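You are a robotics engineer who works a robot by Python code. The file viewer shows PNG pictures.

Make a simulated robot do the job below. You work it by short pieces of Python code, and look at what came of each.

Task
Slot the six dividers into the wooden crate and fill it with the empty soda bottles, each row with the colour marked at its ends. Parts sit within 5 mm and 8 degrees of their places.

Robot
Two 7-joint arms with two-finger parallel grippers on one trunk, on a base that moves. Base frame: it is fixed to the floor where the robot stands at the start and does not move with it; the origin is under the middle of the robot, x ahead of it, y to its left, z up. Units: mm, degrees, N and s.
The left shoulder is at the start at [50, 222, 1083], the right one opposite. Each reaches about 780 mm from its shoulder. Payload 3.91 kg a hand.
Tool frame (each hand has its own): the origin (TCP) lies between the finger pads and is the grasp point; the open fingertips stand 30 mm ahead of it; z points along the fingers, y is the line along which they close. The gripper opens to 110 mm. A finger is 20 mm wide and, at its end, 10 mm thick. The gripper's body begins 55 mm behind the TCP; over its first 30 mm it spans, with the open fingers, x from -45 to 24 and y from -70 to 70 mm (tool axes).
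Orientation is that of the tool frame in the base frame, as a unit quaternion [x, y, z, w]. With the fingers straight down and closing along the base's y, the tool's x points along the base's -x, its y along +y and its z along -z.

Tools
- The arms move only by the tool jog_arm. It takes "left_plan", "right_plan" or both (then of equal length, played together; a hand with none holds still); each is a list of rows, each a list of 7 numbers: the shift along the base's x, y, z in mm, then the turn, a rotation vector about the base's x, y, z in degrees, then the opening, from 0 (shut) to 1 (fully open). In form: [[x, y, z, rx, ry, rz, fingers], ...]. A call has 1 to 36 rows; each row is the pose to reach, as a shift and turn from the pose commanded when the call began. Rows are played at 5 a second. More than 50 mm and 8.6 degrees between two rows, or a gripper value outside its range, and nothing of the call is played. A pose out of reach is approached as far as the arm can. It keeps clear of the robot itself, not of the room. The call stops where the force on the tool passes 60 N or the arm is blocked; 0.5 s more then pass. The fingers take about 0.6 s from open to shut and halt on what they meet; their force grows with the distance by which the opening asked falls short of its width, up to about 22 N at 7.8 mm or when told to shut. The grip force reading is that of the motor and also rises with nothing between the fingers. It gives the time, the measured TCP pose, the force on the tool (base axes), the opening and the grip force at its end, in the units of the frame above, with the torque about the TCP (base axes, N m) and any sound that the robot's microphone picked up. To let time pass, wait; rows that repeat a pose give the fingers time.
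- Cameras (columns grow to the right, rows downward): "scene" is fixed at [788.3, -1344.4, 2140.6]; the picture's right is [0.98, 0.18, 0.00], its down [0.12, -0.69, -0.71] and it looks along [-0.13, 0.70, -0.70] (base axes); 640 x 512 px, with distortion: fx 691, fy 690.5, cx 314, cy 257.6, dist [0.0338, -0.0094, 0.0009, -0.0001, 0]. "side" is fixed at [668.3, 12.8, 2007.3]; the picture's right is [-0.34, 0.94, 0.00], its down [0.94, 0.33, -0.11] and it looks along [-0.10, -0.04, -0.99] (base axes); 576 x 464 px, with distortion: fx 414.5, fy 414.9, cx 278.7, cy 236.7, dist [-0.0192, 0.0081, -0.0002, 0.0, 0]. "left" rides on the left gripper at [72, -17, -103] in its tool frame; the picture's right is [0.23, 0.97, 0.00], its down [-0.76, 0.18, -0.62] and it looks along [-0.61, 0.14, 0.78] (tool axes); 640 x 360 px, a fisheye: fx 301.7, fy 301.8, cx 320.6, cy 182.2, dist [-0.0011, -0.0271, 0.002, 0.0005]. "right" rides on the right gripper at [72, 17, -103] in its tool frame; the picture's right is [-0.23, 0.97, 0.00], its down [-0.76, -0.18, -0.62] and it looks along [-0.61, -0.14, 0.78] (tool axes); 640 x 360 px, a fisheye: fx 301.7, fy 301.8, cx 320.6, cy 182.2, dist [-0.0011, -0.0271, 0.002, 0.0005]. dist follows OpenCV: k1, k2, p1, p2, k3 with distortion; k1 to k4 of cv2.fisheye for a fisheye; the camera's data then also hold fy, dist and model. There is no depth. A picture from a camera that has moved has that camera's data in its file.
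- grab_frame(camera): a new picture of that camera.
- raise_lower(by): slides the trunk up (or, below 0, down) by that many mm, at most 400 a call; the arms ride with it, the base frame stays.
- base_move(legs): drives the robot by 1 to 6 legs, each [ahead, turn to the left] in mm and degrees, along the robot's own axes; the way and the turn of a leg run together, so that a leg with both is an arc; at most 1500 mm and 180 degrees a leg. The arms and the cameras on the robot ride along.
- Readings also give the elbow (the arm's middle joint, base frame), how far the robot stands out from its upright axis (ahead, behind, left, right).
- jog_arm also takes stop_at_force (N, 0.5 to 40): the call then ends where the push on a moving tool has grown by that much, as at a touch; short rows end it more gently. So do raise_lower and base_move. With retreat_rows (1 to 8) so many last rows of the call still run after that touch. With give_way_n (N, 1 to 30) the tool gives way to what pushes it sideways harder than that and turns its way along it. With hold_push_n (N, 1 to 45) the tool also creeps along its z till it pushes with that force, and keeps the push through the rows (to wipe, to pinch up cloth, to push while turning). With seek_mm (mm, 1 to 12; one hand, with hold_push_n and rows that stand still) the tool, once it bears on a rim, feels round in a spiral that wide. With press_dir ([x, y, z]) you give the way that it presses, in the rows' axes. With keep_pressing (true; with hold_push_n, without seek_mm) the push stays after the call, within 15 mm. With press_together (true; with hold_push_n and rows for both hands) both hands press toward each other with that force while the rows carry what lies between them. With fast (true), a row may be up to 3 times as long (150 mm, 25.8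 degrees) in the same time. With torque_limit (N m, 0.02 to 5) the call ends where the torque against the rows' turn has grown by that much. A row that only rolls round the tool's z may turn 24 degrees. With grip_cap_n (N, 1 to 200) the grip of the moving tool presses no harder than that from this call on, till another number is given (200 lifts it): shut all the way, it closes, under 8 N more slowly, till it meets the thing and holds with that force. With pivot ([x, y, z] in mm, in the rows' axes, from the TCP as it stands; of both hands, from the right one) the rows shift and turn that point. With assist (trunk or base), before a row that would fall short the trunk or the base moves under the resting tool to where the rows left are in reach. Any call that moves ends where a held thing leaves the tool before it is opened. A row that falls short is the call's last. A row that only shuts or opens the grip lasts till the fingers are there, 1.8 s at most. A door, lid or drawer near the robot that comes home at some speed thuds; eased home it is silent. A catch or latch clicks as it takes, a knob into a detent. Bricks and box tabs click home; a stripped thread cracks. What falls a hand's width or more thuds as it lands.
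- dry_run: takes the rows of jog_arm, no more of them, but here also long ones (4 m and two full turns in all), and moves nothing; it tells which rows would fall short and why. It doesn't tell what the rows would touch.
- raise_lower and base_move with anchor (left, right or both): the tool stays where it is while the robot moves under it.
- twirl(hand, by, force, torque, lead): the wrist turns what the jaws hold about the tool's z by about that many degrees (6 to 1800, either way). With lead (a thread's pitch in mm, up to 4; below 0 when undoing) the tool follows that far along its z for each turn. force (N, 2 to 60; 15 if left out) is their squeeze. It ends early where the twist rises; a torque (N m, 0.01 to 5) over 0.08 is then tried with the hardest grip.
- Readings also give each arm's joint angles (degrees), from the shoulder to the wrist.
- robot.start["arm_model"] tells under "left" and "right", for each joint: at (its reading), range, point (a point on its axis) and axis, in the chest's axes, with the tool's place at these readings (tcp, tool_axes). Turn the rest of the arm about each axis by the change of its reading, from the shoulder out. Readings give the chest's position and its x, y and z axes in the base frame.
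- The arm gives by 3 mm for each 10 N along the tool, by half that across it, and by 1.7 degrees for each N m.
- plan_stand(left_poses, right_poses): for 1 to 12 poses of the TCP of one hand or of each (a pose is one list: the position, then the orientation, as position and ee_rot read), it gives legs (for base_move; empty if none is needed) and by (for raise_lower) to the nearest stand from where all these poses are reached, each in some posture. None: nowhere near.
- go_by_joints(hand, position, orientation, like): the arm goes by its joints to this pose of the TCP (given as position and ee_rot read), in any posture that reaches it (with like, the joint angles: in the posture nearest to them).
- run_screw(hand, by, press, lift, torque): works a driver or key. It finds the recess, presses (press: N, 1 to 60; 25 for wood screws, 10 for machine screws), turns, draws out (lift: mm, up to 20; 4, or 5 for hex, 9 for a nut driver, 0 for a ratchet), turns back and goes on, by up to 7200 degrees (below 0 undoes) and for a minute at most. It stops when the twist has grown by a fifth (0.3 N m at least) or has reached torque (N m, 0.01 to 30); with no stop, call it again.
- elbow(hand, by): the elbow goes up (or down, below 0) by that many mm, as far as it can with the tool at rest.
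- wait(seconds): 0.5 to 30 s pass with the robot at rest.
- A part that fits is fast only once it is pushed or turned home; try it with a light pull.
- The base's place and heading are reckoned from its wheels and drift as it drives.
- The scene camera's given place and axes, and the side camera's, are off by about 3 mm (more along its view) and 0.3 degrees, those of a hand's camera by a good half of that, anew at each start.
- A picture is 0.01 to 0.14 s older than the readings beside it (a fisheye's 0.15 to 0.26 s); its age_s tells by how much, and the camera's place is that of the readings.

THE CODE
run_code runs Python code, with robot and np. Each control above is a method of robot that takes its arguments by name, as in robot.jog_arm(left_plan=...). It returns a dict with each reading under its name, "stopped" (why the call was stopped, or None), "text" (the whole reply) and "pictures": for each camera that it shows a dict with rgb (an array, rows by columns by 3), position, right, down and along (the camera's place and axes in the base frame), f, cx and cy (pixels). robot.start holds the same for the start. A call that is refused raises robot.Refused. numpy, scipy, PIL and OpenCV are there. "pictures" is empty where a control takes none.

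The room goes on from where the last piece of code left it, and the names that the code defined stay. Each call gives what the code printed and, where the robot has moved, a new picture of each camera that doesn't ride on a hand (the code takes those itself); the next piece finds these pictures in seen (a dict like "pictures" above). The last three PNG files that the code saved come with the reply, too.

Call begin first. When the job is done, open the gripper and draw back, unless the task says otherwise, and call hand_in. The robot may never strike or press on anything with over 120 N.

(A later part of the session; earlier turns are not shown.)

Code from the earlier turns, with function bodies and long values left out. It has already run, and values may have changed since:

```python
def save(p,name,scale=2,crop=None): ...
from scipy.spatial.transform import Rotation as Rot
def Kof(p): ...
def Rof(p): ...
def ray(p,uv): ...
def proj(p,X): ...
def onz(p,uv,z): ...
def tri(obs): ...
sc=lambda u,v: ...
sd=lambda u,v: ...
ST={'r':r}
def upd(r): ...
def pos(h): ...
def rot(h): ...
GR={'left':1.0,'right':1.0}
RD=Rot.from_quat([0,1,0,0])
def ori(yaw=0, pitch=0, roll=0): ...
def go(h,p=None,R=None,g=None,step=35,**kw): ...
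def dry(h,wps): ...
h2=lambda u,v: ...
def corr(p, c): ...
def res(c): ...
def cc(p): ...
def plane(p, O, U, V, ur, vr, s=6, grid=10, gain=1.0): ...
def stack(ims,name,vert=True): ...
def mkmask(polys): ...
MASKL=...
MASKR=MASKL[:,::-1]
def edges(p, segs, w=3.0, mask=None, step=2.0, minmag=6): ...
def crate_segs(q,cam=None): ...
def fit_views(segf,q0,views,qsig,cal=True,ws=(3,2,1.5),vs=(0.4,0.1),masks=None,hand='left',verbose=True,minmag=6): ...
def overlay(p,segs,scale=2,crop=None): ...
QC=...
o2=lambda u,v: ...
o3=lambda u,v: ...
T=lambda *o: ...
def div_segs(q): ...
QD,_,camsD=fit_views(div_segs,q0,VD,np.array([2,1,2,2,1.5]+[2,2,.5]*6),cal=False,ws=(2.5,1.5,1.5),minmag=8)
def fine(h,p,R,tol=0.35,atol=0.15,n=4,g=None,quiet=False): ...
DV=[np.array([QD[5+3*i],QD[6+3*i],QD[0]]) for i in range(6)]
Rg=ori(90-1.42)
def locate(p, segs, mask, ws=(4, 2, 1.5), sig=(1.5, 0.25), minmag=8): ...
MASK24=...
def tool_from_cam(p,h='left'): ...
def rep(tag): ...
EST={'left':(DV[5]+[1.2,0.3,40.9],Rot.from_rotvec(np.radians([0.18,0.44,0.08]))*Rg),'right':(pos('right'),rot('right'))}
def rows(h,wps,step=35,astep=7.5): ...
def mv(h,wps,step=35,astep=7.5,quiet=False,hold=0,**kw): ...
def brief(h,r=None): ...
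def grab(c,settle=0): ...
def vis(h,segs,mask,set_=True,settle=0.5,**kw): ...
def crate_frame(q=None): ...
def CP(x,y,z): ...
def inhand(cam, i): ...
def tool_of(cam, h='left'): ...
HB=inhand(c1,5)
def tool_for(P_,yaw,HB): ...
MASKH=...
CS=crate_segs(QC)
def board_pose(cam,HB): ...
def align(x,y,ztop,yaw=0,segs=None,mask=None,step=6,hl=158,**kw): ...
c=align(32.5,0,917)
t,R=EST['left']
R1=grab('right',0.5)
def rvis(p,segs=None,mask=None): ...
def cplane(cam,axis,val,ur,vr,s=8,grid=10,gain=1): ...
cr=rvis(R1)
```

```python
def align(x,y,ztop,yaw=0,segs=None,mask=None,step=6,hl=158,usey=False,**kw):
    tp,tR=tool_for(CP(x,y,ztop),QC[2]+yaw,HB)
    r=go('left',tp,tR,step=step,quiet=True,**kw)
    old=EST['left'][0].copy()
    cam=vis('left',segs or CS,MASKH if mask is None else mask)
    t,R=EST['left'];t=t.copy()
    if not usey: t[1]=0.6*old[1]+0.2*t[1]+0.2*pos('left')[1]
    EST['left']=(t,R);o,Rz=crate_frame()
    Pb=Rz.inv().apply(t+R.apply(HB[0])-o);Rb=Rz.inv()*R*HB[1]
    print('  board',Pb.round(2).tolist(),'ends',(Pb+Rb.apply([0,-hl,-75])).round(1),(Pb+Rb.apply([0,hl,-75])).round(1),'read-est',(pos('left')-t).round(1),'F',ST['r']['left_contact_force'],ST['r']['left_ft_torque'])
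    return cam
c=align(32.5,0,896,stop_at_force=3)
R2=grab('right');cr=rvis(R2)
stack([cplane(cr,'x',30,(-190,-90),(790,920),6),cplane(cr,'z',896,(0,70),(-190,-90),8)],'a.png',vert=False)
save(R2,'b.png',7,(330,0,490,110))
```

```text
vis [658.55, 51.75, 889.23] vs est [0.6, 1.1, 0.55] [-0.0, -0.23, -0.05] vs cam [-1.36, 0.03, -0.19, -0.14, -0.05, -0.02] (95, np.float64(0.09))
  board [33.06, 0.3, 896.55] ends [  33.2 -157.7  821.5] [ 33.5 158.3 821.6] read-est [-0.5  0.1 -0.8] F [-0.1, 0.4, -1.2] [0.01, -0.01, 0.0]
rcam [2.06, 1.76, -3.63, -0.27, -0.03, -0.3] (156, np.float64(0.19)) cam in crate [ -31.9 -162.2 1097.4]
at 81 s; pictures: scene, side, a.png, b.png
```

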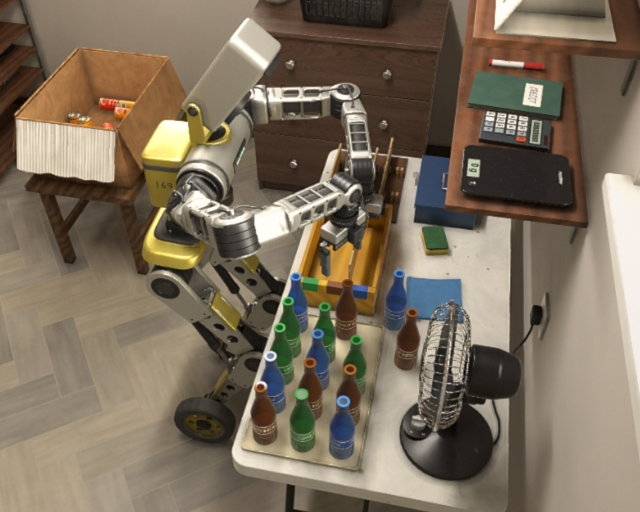

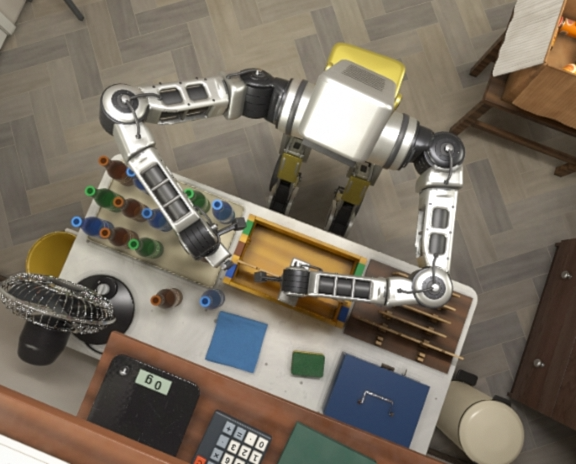

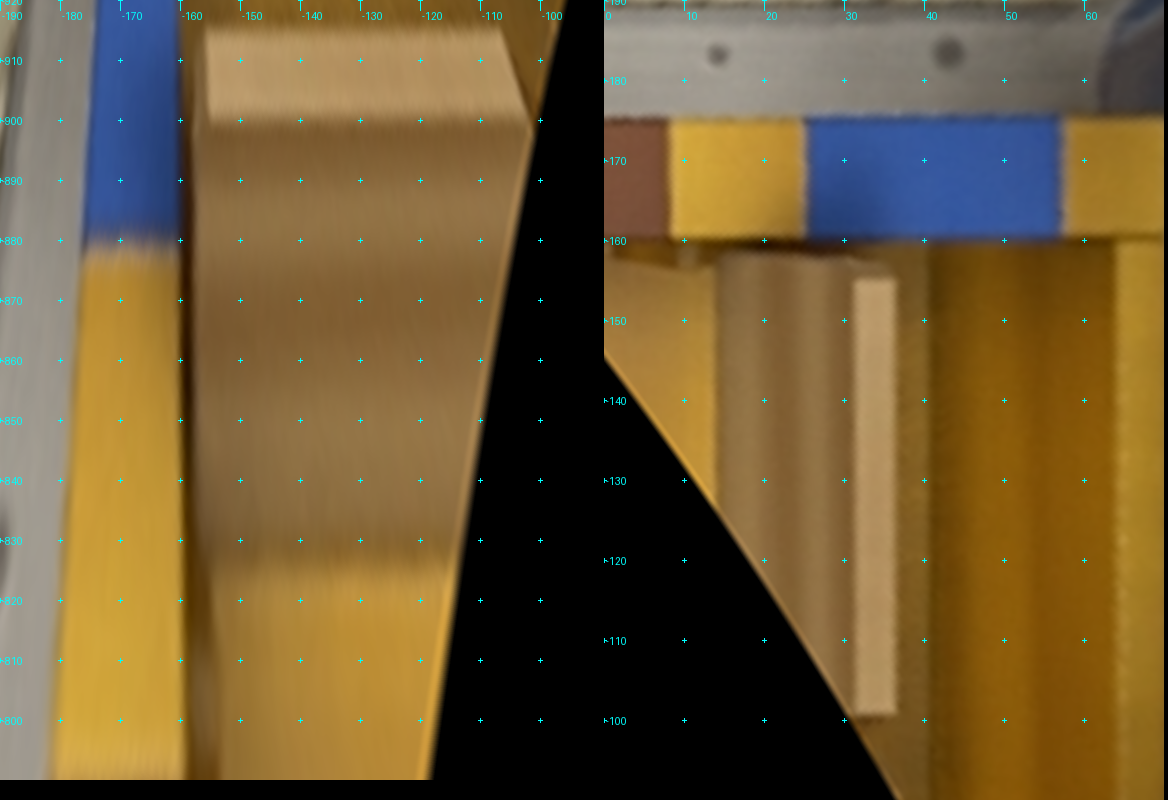

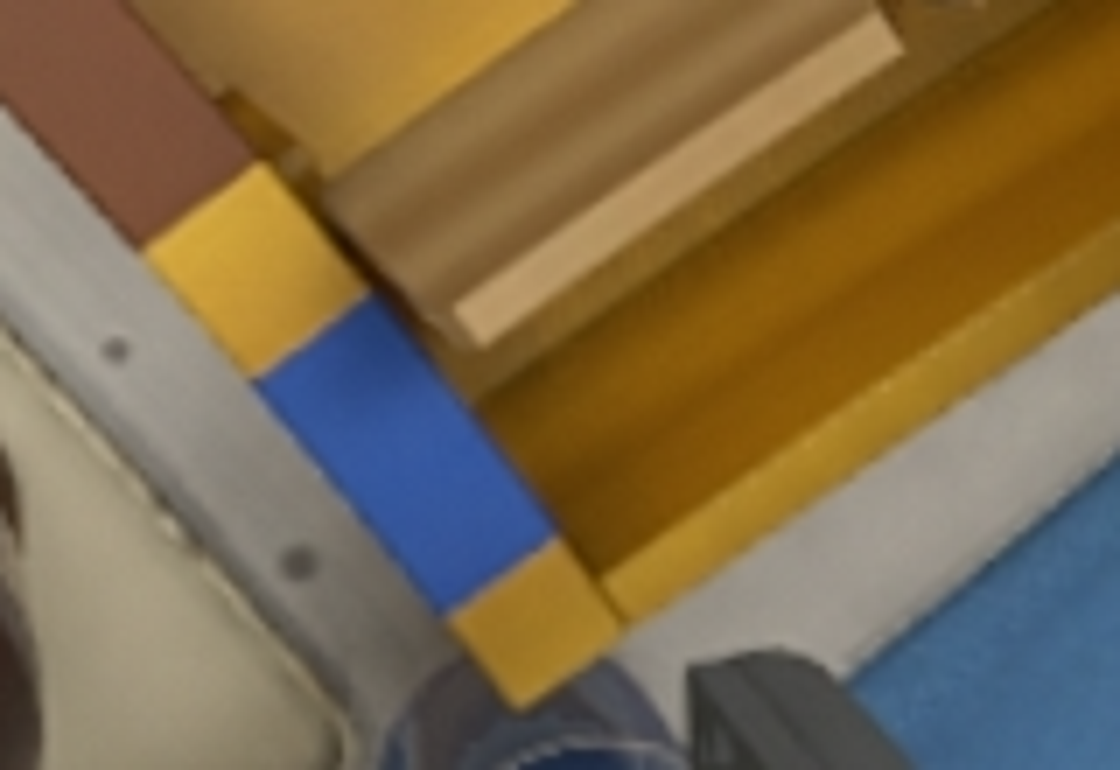

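```python
t,R=EST['left'];EST['left']=(t+[0.3,0.7,0],R)
c=align(32.5,0,893.5,step=2,stop_at_force=3)
c=align(32.5,0,882,step=2,stop_at_force=3)
R2=grab('right');cr=rvis(R2)
stack([cplane(cr,'x',30,(-190,-90),(790,920),6),cplane(cr,'z',882,(0,70),(-190,-90),8)],'a.png',vert=False)
```

```text
vis [657.62, 49.52, 886.32] vs est [-0.34, -1.13, 0.14] [0.03, 0.22, 0.42] vs cam [-0.49, 0.01, 0.25, -0.07, 0.05, -0.09] (97, np.float64(0.07))
  board [32.21, -0.41, 893.64] ends [  33.1 -158.4  818.6] [ 30.8 157.6 818.7] read-est [ 0.4 -0.5 -0.6] F [0.2, -0.1, -0.9] [-0.01, -0.03, 0.04]
vis [657.58, 51.03, 873.83] vs est [-0.37, 0.37, -0.86] [-0.13, 0.32, 0.14] vs cam [-0.72, 0.02, -0.06, -0.14, 0.0, -0.08] (80, np.float64(0.06))
  board [32.16, 0.23, 881.15] ends [  32.1 -157.9  806.5] [ 31.4 158.  805.8] read-est [-0.9  0.5 -0.1] F [0.1, -0.1, -0.9] [0.01, 0.05, -0.08]
rcam [2.05, 1.56, -3.67, -0.23, -0.04, -0.28] (158, np.float64(0.19)) cam in crate [ -31.9 -162.4 1097.4]
at 85 s; pictures: scene, side, a.png
```

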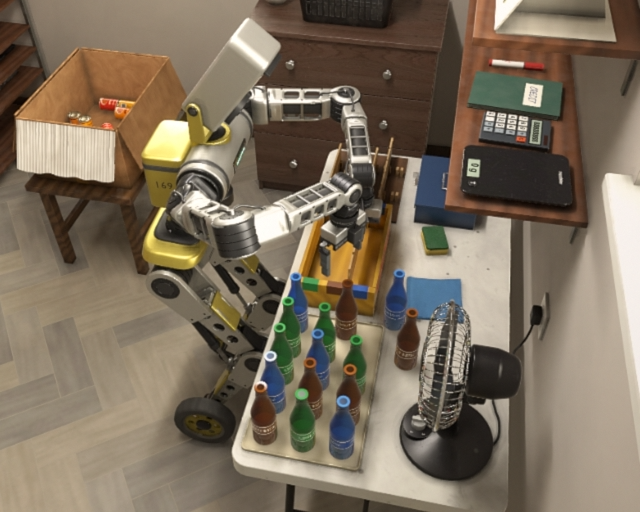

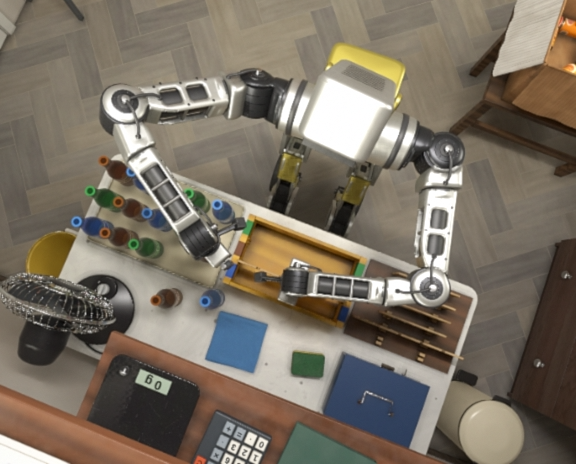

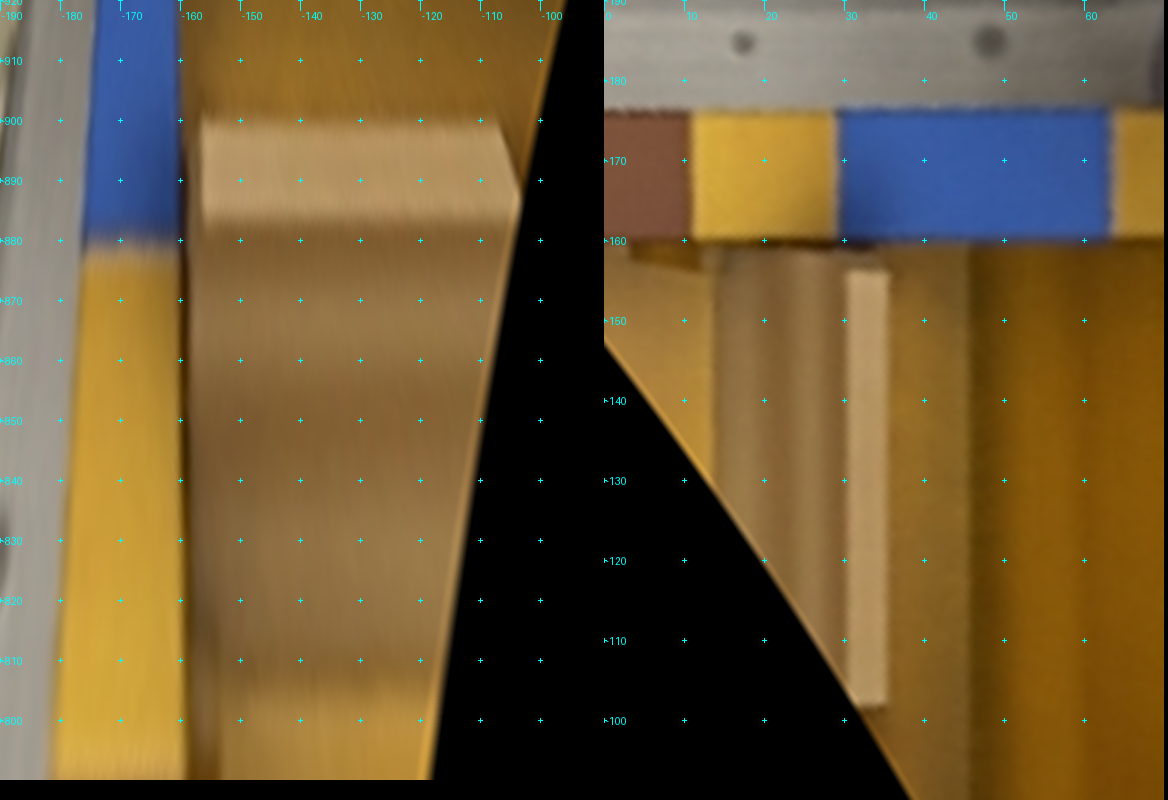

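```python
c=align(32.5,0,855,step=4,stop_at_force=4)
c=align(32.5,0,832,step=4,stop_at_force=4)
tp,tR=tool_for(CP(32.5,0,812),QC[2],HB)
r=go('left',tp,tR,step=1.5,stop_at_force=4)
upd(robot.wait(seconds=0.5));brief('left')
R2=grab('right');cr=rvis(R2)
H3=grab('left')
stack([cplane(cr,'x',30,(-190,-90),(740,870),6),cplane(cr,'z',822,(0,70),(-190,-90),8)],'a.png',vert=False);save(H3,'b.png',2)
```

```text
vis [657.53, 49.73, 848.58] vs est [-0.42, -0.93, 0.89] [0.06, -0.15, -0.22] vs cam [-0.26, 0.01, 0.55, -0.06, -0.09, -0.03] (71, np.float64(0.15))
  board [32.06, -0.45, 855.89] ends [  31.7 -158.4  780.7] [ 32.9 157.6 781.1] read-est [-1.1 -0.8 -1.3] F [-2.4, 0.4, -0.6] [0.02, 0.14, 0.01]
vis [657.8, 49.79, 825.37] vs est [-0.16, -0.87, 0.68] [0.09, -0.05, -0.27] vs cam [0.73, -0.02, -0.34, -0.14, -0.14, -0.13] (57, np.float64(0.15))
  board [32.34, -0.5, 832.68] ends [  31.7 -158.4  757.4] [ 33.1 157.6 757.9] read-est [-1.1 -1.1 -0.5] F [-2.7, 0.1, 0.6] [0.0, 0.23, 0.04]
EST reset, dev [-0.2  0.  14.1] [ 0.1  0.1 -0.1]
left t 91.4 pos [657.8  50.7 818.8] est [657.8  50.7 818.8] ypr [88.5  0.1 -0.2] F [-1.2, -0.2, 0.6] T [0.04, 0.02, 0.02] gap 4.3 21.5 elb [ 571.  322. 1066.] chz 1094.6 STOP stopped in row 6 (left hand): the force on the tool changed by as much as was asked; the commanded pose now lies on the row's line, as far along as the tool got
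   >> stopped in row 6 (left hand): the force on the tool changed by as much as was asked; the commanded pose now lies on the row's line, as far along as the tool got
left t 91.9 pos [658.1  50.7 818.9] est [657.8  50.7 818.8] ypr [88.6  0.2 -0. ] F [-1.4, -0.6, 0.2] T [0.02, 0.14, 0.01] gap 4.3 21.7 elb [ 572.  321. 1064.] chz 1094.6  
rcam [2.19, 1.81, -3.51, -0.27, 0.03, -0.32] (150, np.float64(0.2)) cam in crate [ -31.8 -162.1 1097.7]
at 92 s; pictures: scene, side, a.png, b.png
```

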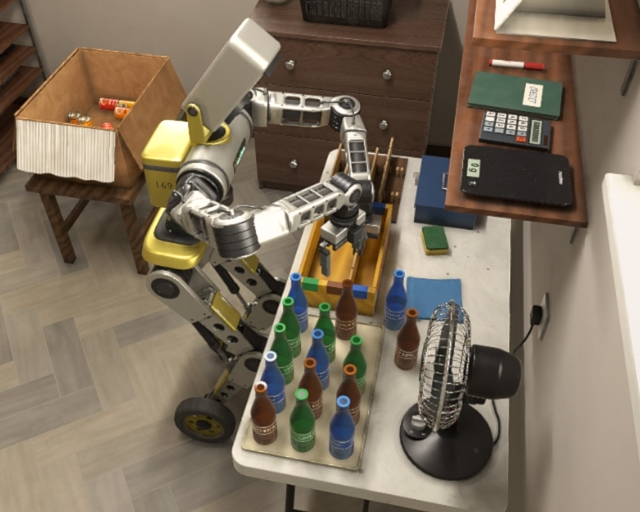

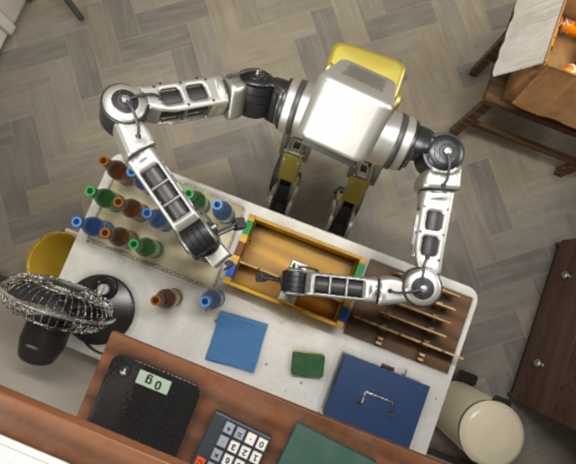

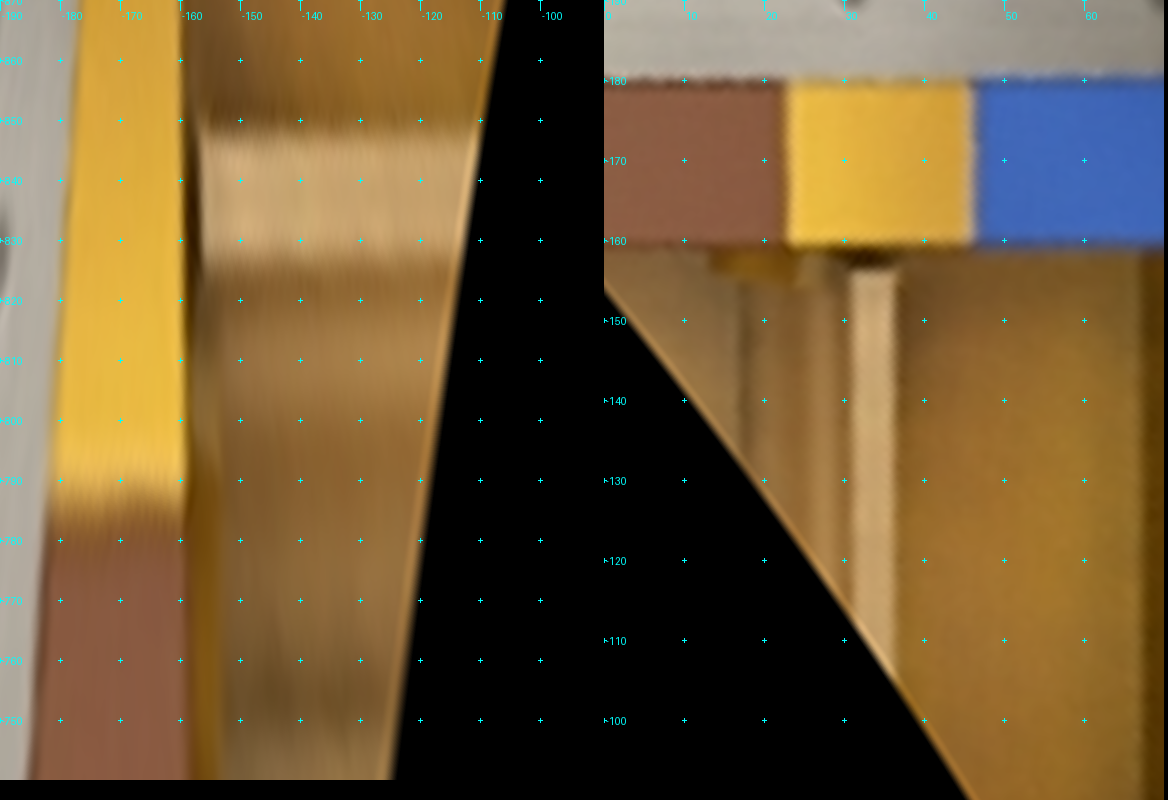

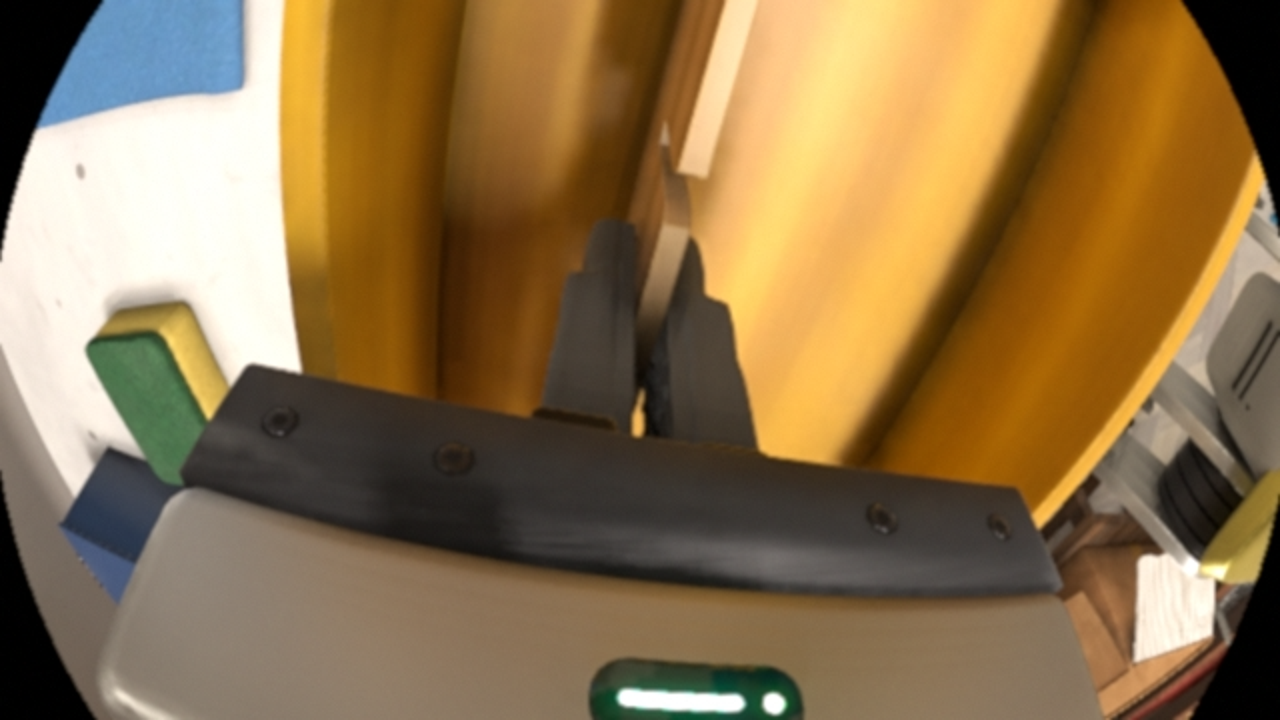

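```python
r=go('left',EST['left'][0]+[0,0,-5],None,step=1,stop_at_force=6)
go('left',None,None,0.22,hold=3)
go('left',EST['left'][0]+[0,0,110],None,step=20)
go('left',(640,150,930),ori(90))
H4=grab('left',0.5);save(H4,'a.png',2)
```

```text
EST reset, dev [0.3 0.1 5. ] [ 0.1  0.4 -0. ]
left t 93.3 pos [658.1  50.8 818.8] est [658.1  50.8 818.8] ypr [88.6  0.1  0.1] F [-0.3, 0.3, 0.0] T [-0.01, 0.03, 0.0] gap 4.3 21.9 elb [ 572.  321. 1064.] chz 1094.6 STOP stopped in row 5 (left hand): the force on the tool changed by as much as was asked; the commanded pose now lies on the row's line, as far along as the tool got
   >> stopped in row 5 (left hand): the force on the tool changed by as much as was asked; the commanded pose now lies on the row's line, as far along as the tool got
left t 94.8 pos [657.5  52.1 818.6] est [658.1  50.8 818.8] ypr [88.5 -0.  -0.5] F [0.2, 0.1, 0.5] T [0.02, -0.01, 0.01] gap 25.0 0.1 elb [ 570.  320. 1062.] chz 1094.6  
left t 96.4 pos [656.4  50.7 930. ] est [658.1  50.8 928.8] ypr [88.5 -0.  -0.5] F [0.0, 0.1, 0.4] T [0.0, -0.03, -0.01] gap 25.0 0.0 elb [ 572.  324. 1118.] chz 1094.6  
left t 97.5 pos [639.3 149.  929.3] est [640. 150. 930.] ypr [90.  -0.2 -0.2] F [-0.5, -0.5, -0.1] T [0.03, -0.01, 0.0] gap 25.0 0.0 elb [ 533.  420. 1114.] chz 1094.6
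at 98 s; pictures: scene, side, a.png
```

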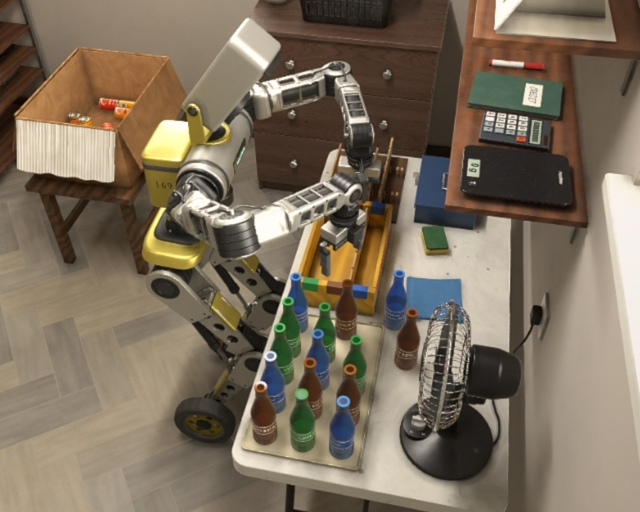

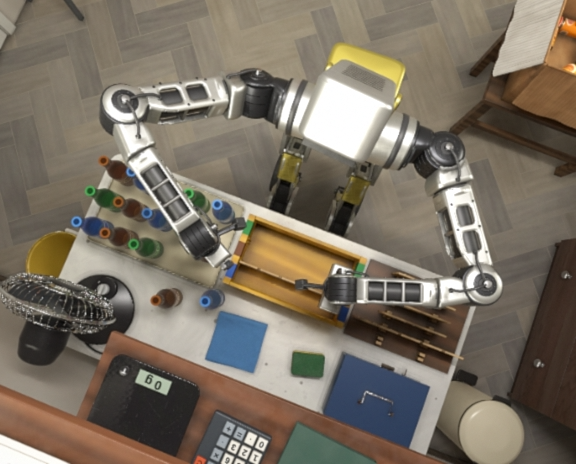

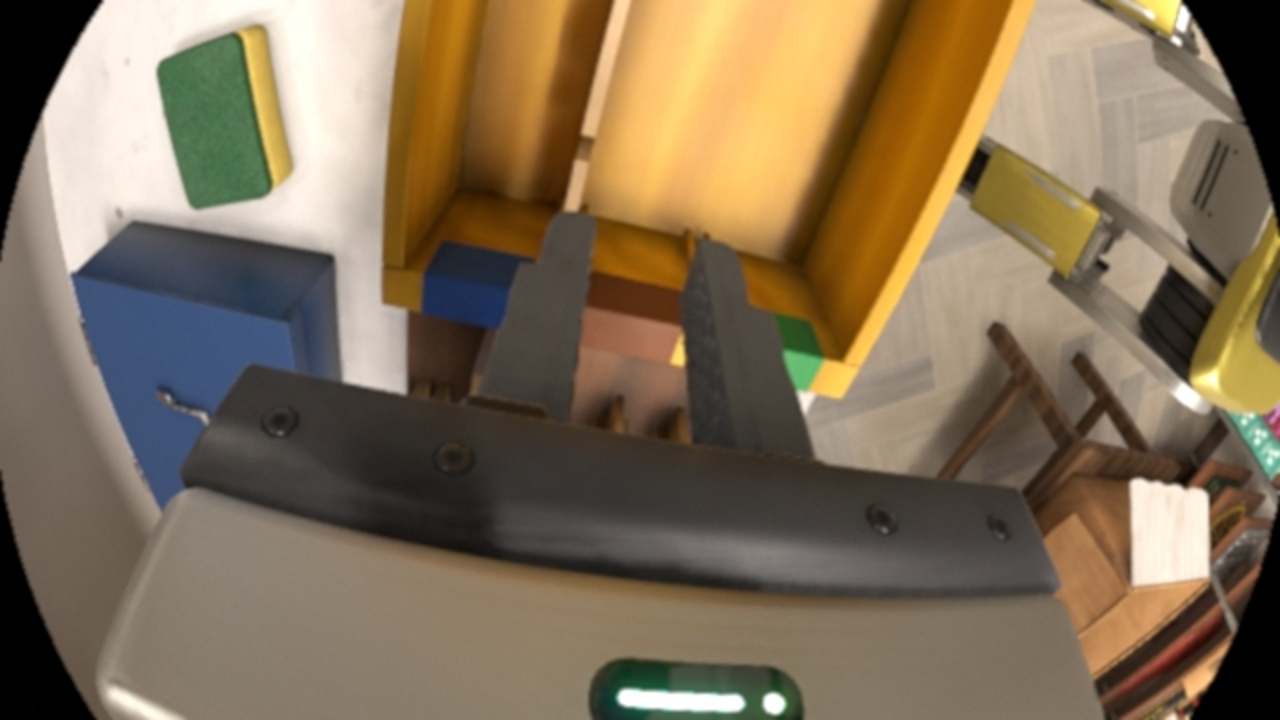

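```python
def mv(h,wps,step=35,astep=7.5,quiet=False,hold=0,**kw):
    pl=rows(h,wps,step,astep);pl+= [pl[-1]]*hold
    r=upd(robot.jog_arm(**{h+'_plan':pl},**kw))
    GR[h]=pl[-1][6];p0,R0=EST[h]
    p1=p0+pl[-1][:3];R1=Rot.from_rotvec(np.radians(pl[-1][3:6]))*R0
    dev=pos(h)-p1;da=np.degrees((rot(h)*R1.inv()).as_rotvec())
    if r['stopped']:
        A=np.vstack([np.zeros(6),np.array(pl)[:,:6]]);tt=np.linspace(0,len(A)-1,len(A)*40)
        Pth=np.stack([np.interp(tt,np.arange(len(A)),A[:,k]) for k in range(6)],1)
        d=np.linalg.norm(p0+Pth[:,:3]-pos(h),axis=1);k=int(np.argmin(d))
        if d[k]<4: EST[h]=(p0+Pth[k,:3],Rot.from_rotvec(np.radians(Pth[k,3:]))*R0)
        else: EST[h]=(pos(h),rot(h));print('EST reset')
    elif np.linalg.norm(dev)>7: EST[h]=(pos(h),rot(h) if np.linalg.norm(da)>1 else R1);print('EST reset, dev',dev,da)
    else: EST[h]=(p1,R1)
    r['dev']=dev;r['da']=da
    if not quiet or r['stopped']: brief(h)
    return r
def brief(h,r=None):
    r=r or ST['r']
    e=(rot(h)*RD.inv()).as_euler('ZYX',degrees=True)
    print(h,'t',r['time_s'],'pos',pos(h),'est',EST[h][0],'ypr',e.round(1),'F',r[h+'_contact_force'],'T',r[h+'_ft_torque'],'gap',r[h+'_finger_gap'],r[h+'_grasp_force'],'elb',np.round(r[h+'_elbow']),'chz',r['chest position'][2],('STOP '+r['stopped'][:110]) if r['stopped'] else '')
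    known=['time_s','left_','right_','trunk travel','robot x','stands out','chest','left joints allow','right joints allow','stopped in row']
    for l in r['text'].split('\n'):
        if not any(l.startswith(k) for k in known): print('   >>',l)
go('left',(660,200,930),ori(90),1.0)
H5=grab('left',0.5)
x,cam,c=locate(H5,CS,MASKL);print(x,c)
im1=cplane(cam,'z',820,(-60,70),(120,190),8)
def dsegs(idx):
    S=div_segs(QD);k=0;out=[]
    for i in range(6):
        n=6 if i<4 else 20
        if i in idx: out+=S[k:k+n]
        k+=n
    return out
def pick_div(i,remaining):
    global HB
    S=dsegs(remaining)
    go('left',DV[i]+[0,0,100],Rg,0.22,quiet=True)
    go('left',DV[i]+[0,0,40],Rg,step=20,quiet=True)
    vis('left',S,MASK24)
    r=go('left',DV[i]+[0,0,-8],Rg,step=12,stop_at_force=4,quiet=True)
    if r['stopped']: raise Exception('blocked')
    c=vis('left',S,MASK24)
    e=EST['left'][0]-DV[i]
    if abs(e[0])>0.8:
        go('left',EST['left'][0]-[e[0]*0.8,0,0],None,quiet=True,hold=1);c=vis('left',S,MASK24)
    go('left',None,None,0.1,hold=1,quiet=True)
    go('left',None,None,0.0,hold=3)
    c1=vis('left',S,MASK24,set_=False)
    HB=inhand(c1,i);print('in hand',HB[0],(HB[1]*ori(90)).as_rotvec(degrees=True).round(2).tolist())
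    r=go('left',EST['left'][0]+[0,0,35],None,step=8,stop_at_force=10,quiet=True)
    if r['stopped']: raise Exception('blocked')
    go('left',EST['left'][0]+[0,0,75],None,step=20)
    return c1,grab('left',0.5)
c1,H1=pick_div(4,[0,1,2,3,4])
stack([im1],'a.png')
stack([overlay(c1,dsegs([0,1,2,3,4]),3,(120,0,560,200)),overlay(H1,[],3,(120,0,560,200))],'b.png')
```

```text
left t 98.9 pos [660.6 199.7 929.2] est [660. 200. 930.] ypr [90.   0.1 -0.2] F [0.9, 0.6, 0.1] T [-0.02, 0.02, -0.02] gap 109.9 0.1 elb [ 511.  450. 1111.] chz 1094.6 
[-0.  -1.  -1.3 -0.  -0.  -0. ] (293, np.float64(0.08))
vis [695.93, 418.67, 864.78] vs est [1.1, 0.25, -0.14] [-0.24, -0.25, -0.07] vs cam [-0.43, -0.78, -0.06, -0.13, -0.18, 0.12] (386, np.float64(0.12))
vis [695.38, 417.76, 817.69] vs est [0.55, -0.66, 0.76] [0.23, -0.09, -0.01] vs cam [0.88, -0.78, 0.41, -0.05, -0.15, 0.08] (300, np.float64(0.19))
left t 107.8 pos [694.3 417.7 818. ] est [695.4 417.8 817.7] ypr [88.5 -0.5  0. ] F [0.2, 0.9, -0.4] T [0.01, 0.04, -0.03] gap 4.6 21.7 elb [ 434.  521. 1072.] chz 1088.6 
vis [694.97, 417.93, 817.35] vs est [-0.41, 0.17, -0.34] [-0.0, 0.15, -0.0] vs cam [0.53, -0.7, 0.06, -0.05, -0.03, 0.08] (281, np.float64(0.19))
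in hand [-0.5  0.2 -7.6] [0.07, 0.23, -0.01]
left t 111.4 pos [693.1 418.8 927.1] est [695.4 417.8 927.7] ypr [88.5 -0.4 -0.1] F [-0.2, 0.7, -0.5] T [0.0, 0.0, 0.04] gap 4.6 22.0 elb [ 425.  521. 1104.] chz 1095.4
at 112 s; pictures: scene, side, a.png, b.png
```

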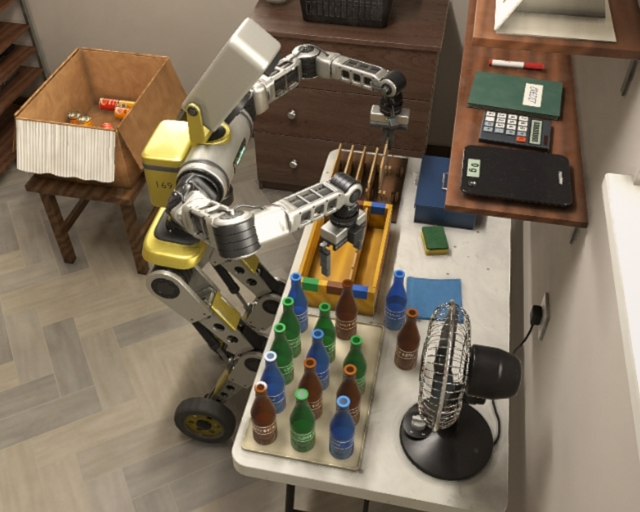

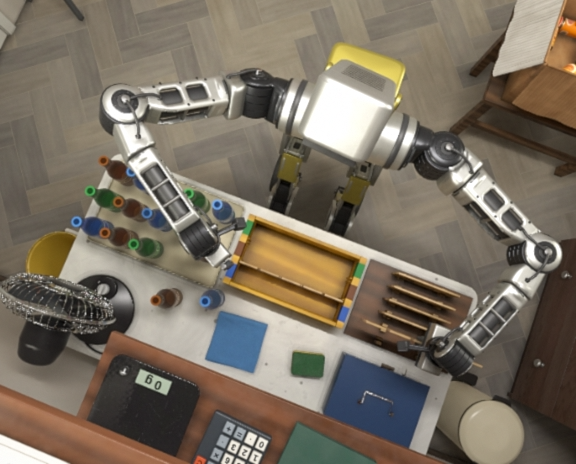

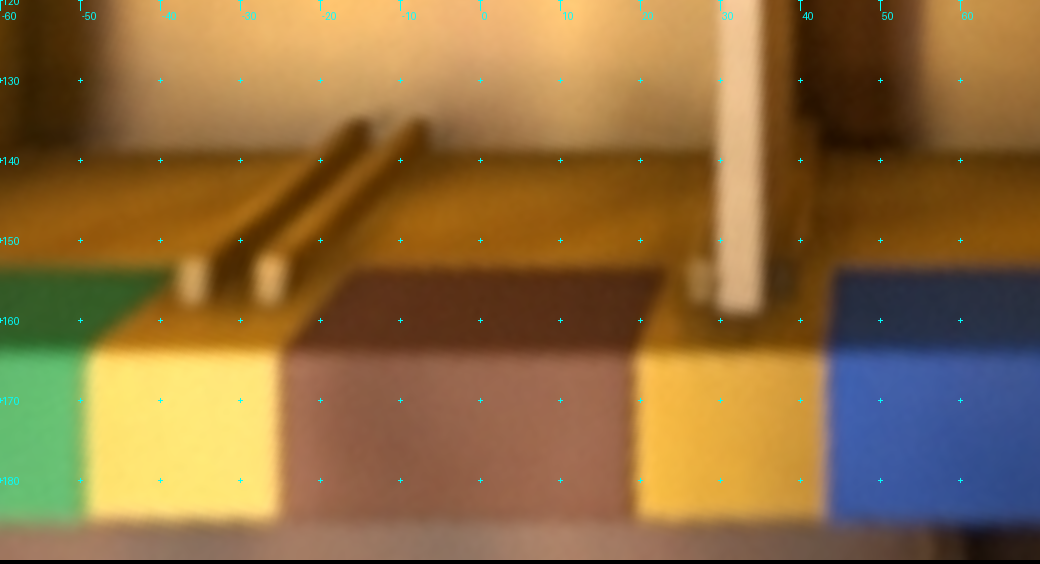

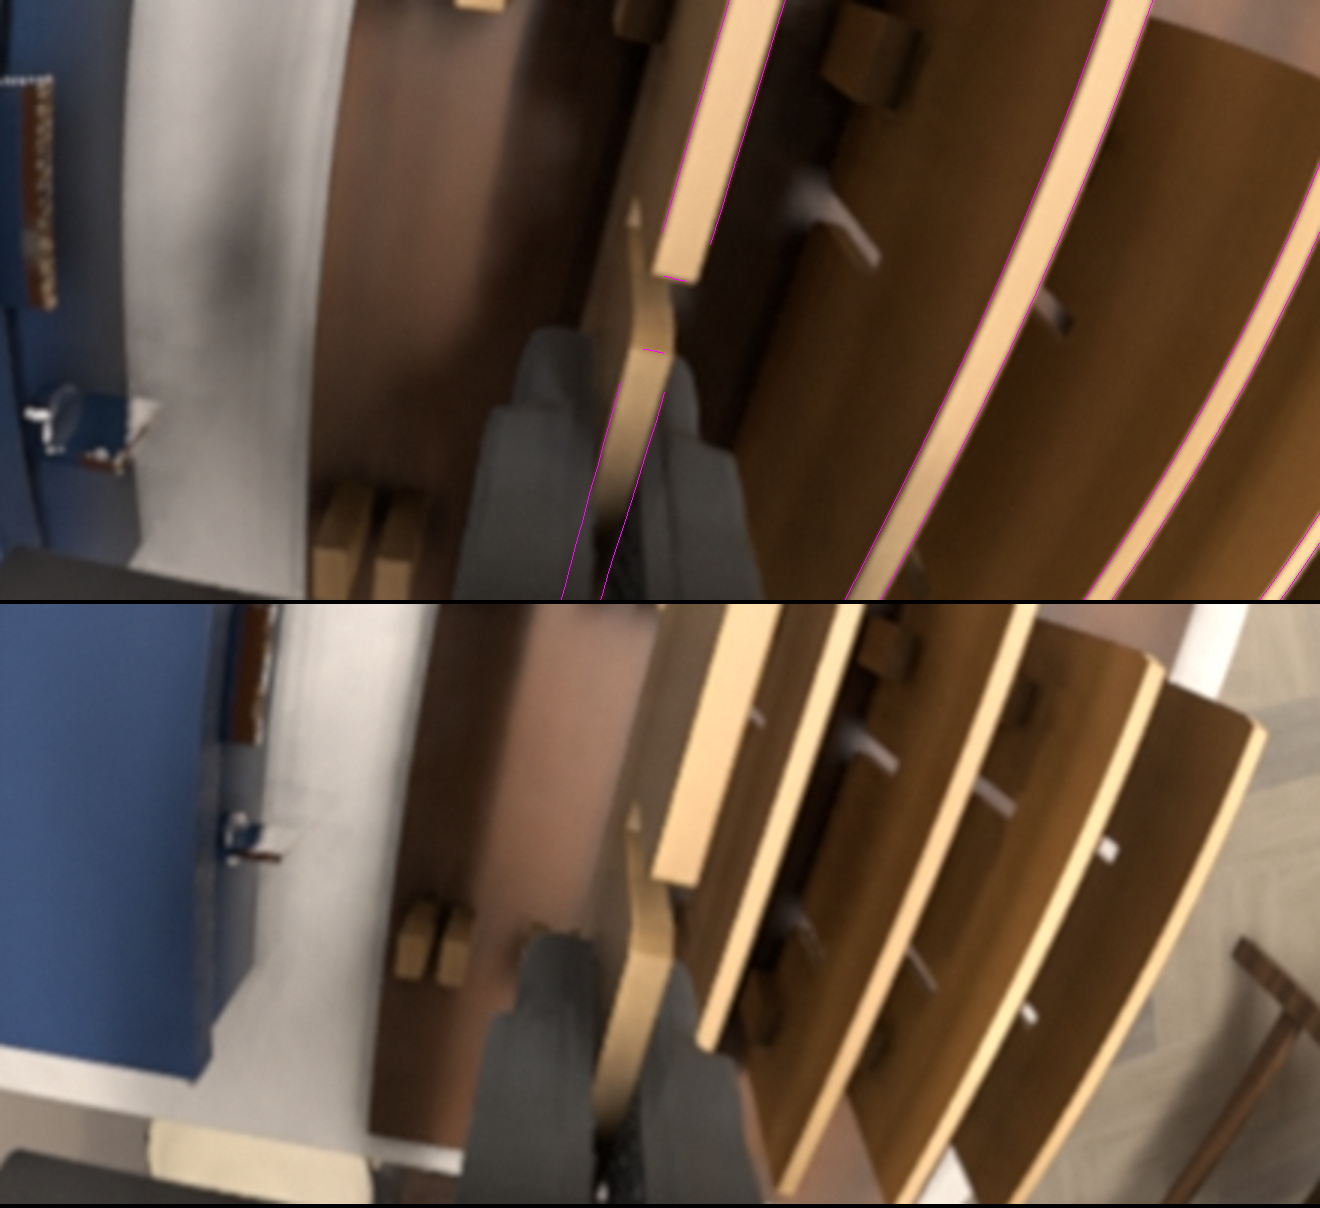

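```python
def long_segs(x0,y0,zt=825,x1=None):
    th,hl,sw=QD[1],QD[2],QD[4];S=[]
    x1=x0 if x1 is None else x1
    T=lambda x,y:CP(x0+(x1-x0)*(y+160)/320+x,y+y0,zt)
    b=[-97.5,-32.5,32.5,97.5];parts=[(-hl,b[0]-sw)]+[(b[k]+sw,b[k+1]-sw) for k in range(3)]+[(b[3]+sw,hl)]
    for a,b_ in parts:
        for s in(-1,1): S.append((T(s*th/2,a+5),T(s*th/2,b_-5)))
        S.append((T(-1.2,a),T(1.2,a)));S.append((T(-1.2,b_),T(1.2,b_)))
    return S
CS1=CS+long_segs(32.5,0.3)
go('right',(580,-165,1000),ori(-30),quiet=True)
tp,tR=tool_for(CP(-32.5,0,935),QC[2],HB)
mv('left',[(tp+[50,200,10],tR),(tp+[0,0,10],tR)],step=25)
go('left',tp,tR,step=10)
vis('left',CS1,MASKH)
c=align(-32.5,0,925,segs=CS1,usey=True)
c=align(-32.5,0,917,segs=CS1,usey=True)
R2=grab('right');cr=rvis(R2,CS1)
stack([cplane(cr,'x',-35,(-190,-90),(800,940),6),cplane(cr,'z',917,(-65,5),(-190,-90),8)],'a.png',vert=False)
stack([overlay(c,CS1,2,(0,0,640,250)),overlay(cr,CS1,2,(0,0,640,250))],'b.png')
```

```text
left t 116.5 pos [592.1  51.  935.6] est [592.7  50.6 937.4] ypr [88.7 -0.2  0.3] F [-0.5, -0.9, -1.2] T [0.02, 0.02, -0.01] gap 4.6 21.3 elb [ 570.  337. 1120.] chz 1094.0 
left t 117.1 pos [593.5  49.7 927.4] est [592.7  50.6 927.4] ypr [88.7 -0.2  0.3] F [-0.6, 0.0, -0.4] T [0.02, -0.01, 0.03] gap 4.6 21.9 elb [ 568.  334. 1115.] chz 1094.0 
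vis [591.06, 49.84, 926.02] vs est [-1.68, -0.73, -1.4] [0.01, -0.62, 0.09] vs cam [-2.74, -0.66, -1.76, 0.07, -0.81, 0.07] (194, np.float64(0.47))
vis [593.19, 50.96, 916.47] vs est [0.45, 0.39, -0.95] [-0.15, -0.18, 0.1] vs cam [-2.7, -1.16, -2.07, -0.04, -0.82, 0.15] (211, np.float64(0.39))
  board [-32.09, 0.42, 924.05] ends [ -31.6 -157.8  849.5] [-32.1 158.2 848.6] read-est [1.1 0.3 0.7] F [-0.6, -0.4, -0.4] [-0.01, -0.01, -0.02]
vis [592.29, 50.46, 909.58] vs est [-0.45, -0.11, 0.15] [0.06, 0.23, 0.1] vs cam [-2.38, -0.09, -0.04, -0.01, -0.85, 0.12] (208, np.float64(0.38))
  board [-32.92, -0.13, 917.16] ends [ -32.9 -158.1  842. ] [-33.5 157.9 842.3] read-est [3.1 1.5 1. ] F [-0.6, -0.3, 0.0] [-0.02, 0.01, 0.0]
rcam [-0.9, 1.91, 2.61, -0.15, -0.35, -0.06] (269, np.float64(0.22)) cam in crate [ -95.8 -166.1 1100.5]
at 120 s; pictures: scene, side, a.png, b.png
```

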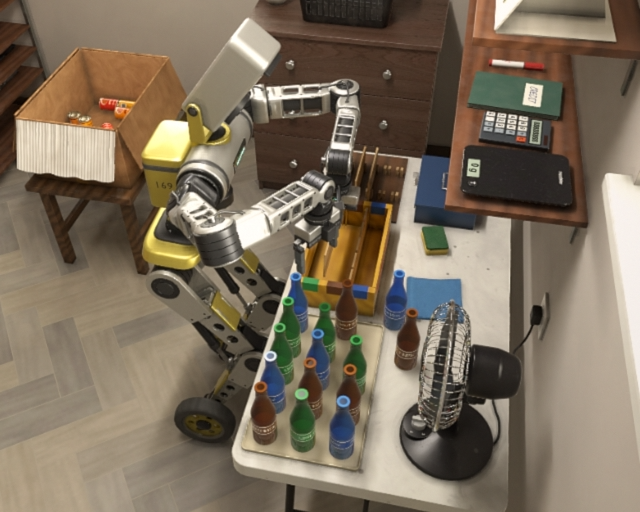

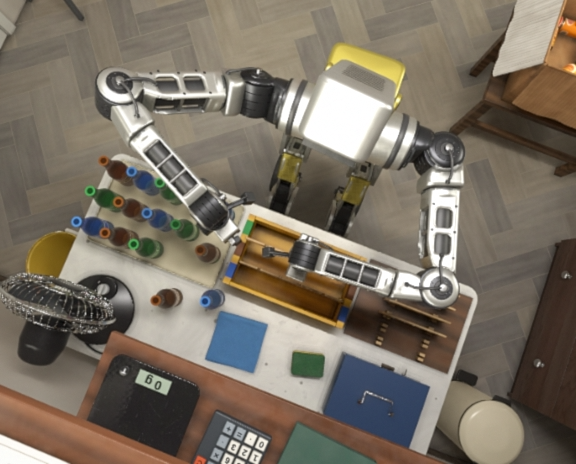

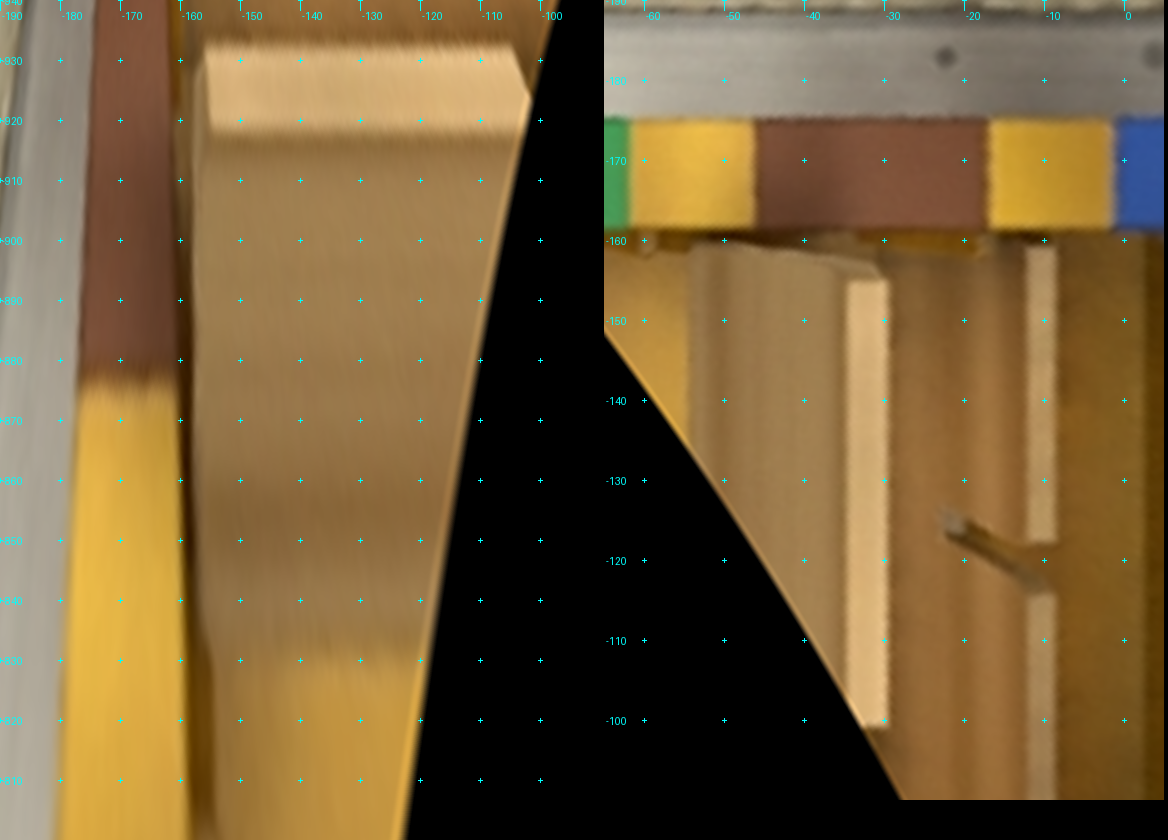

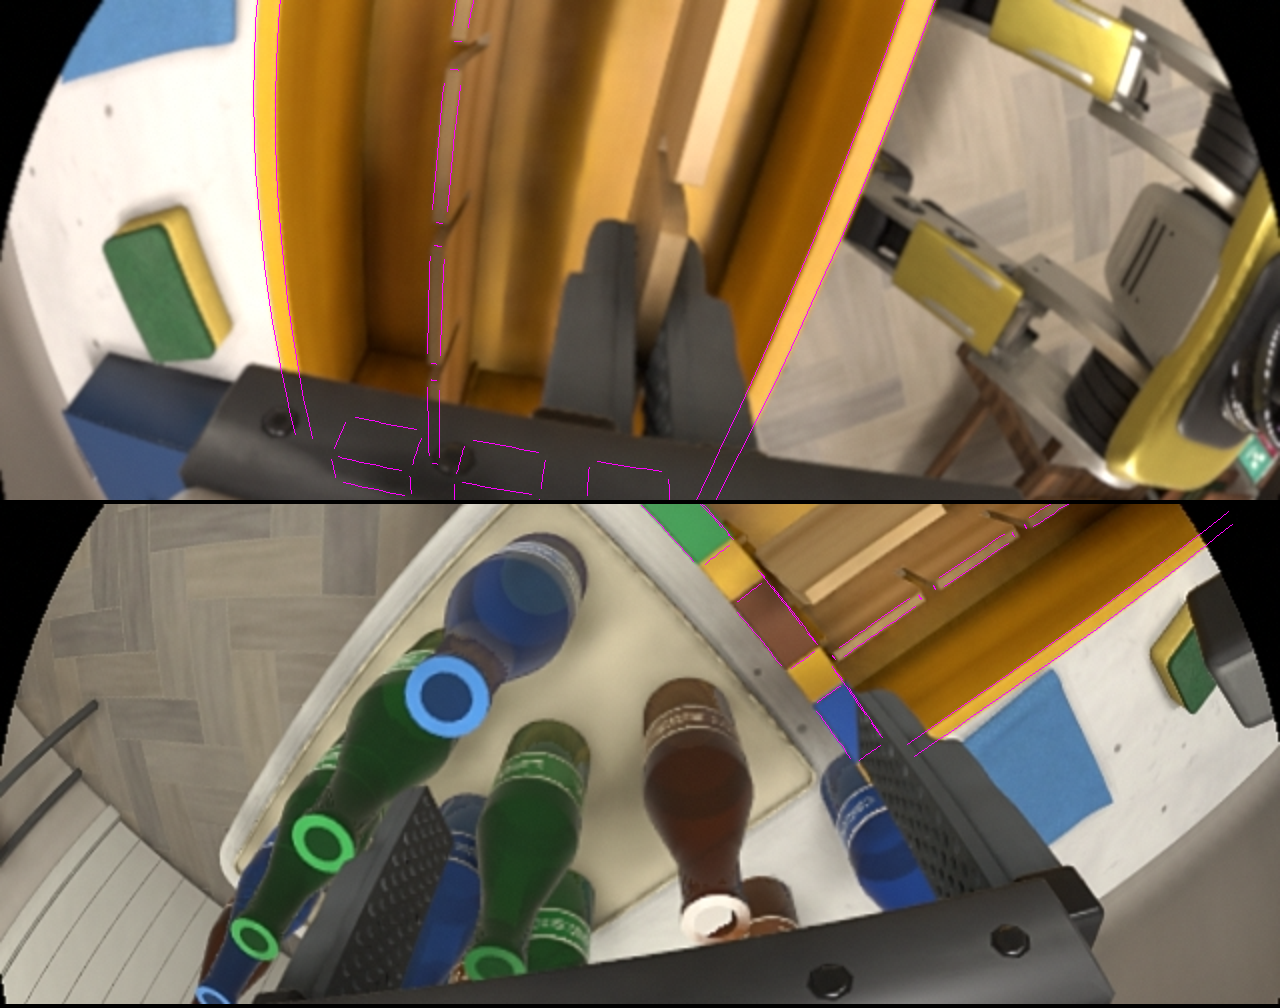

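```python
vis('left',CS,MASKH)
t,R=EST['left'];t=t.copy();t[1]=52.1;EST['left']=(t,R);print(t)
c=align(-32.5,0,914)
c=align(-32.5,0,901,stop_at_force=3,step=4)
R2=grab('right');cr=rvis(R2,CS)
stack([cplane(cr,'x',-35,(-190,-90),(790,930),6),cplane(cr,'z',901,(-65,5),(-190,-90),8)],'a.png',vert=False)
stack([overlay(c,CS1,2,(0,0,640,250)),cplane(c,'z',825,(-110,110),(-60,120),5)],'b.png')
```

```text
vis [594.61, 50.66, 910.39] vs est [2.32, 0.19, 0.81] [0.03, 0.88, -0.1] vs cam [-0.15, 0.0, 0.78, 0.02, 0.03, 0.01] (102, np.float64(0.05))
[594.6  52.1 910.4]
vis [591.9, 48.67, 906.39] vs est [-0.84, -1.9, -0.03] [0.26, 0.21, -0.02] vs cam [0.32, -0.01, -0.68, 0.01, 0.06, 0.04] (100, np.float64(0.06))
  board [-33.3, -0.59, 913.97] ends [ -33.6 -158.3  838.3] [-33.5 157.7 839.7] read-est [-1.5 -0.2  0.5] F [0.2, -0.5, -0.3] [-0.01, 0.02, 0.0]
vis [592.75, 49.08, 894.09] vs est [0.02, -1.49, 0.67] [-0.13, 0.06, 0.05] vs cam [1.2, -0.03, 0.32, -0.08, -0.01, -0.01] (96, np.float64(0.07))
  board [-32.46, -0.58, 901.67] ends [ -32.4 -158.7  827. ] [-32.7 157.3 826.3] read-est [-1.3 -0.9  0.4] F [0.4, 0.8, -1.0] [-0.01, -0.02, 0.03]
rcam [2.57, 1.64, -0.85, -0.09, -0.11, -0.08] (172, np.float64(0.14)) cam in crate [ -91.9 -166.3 1097.3]
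at 123 s; pictures: scene, side, a.png, b.png
```

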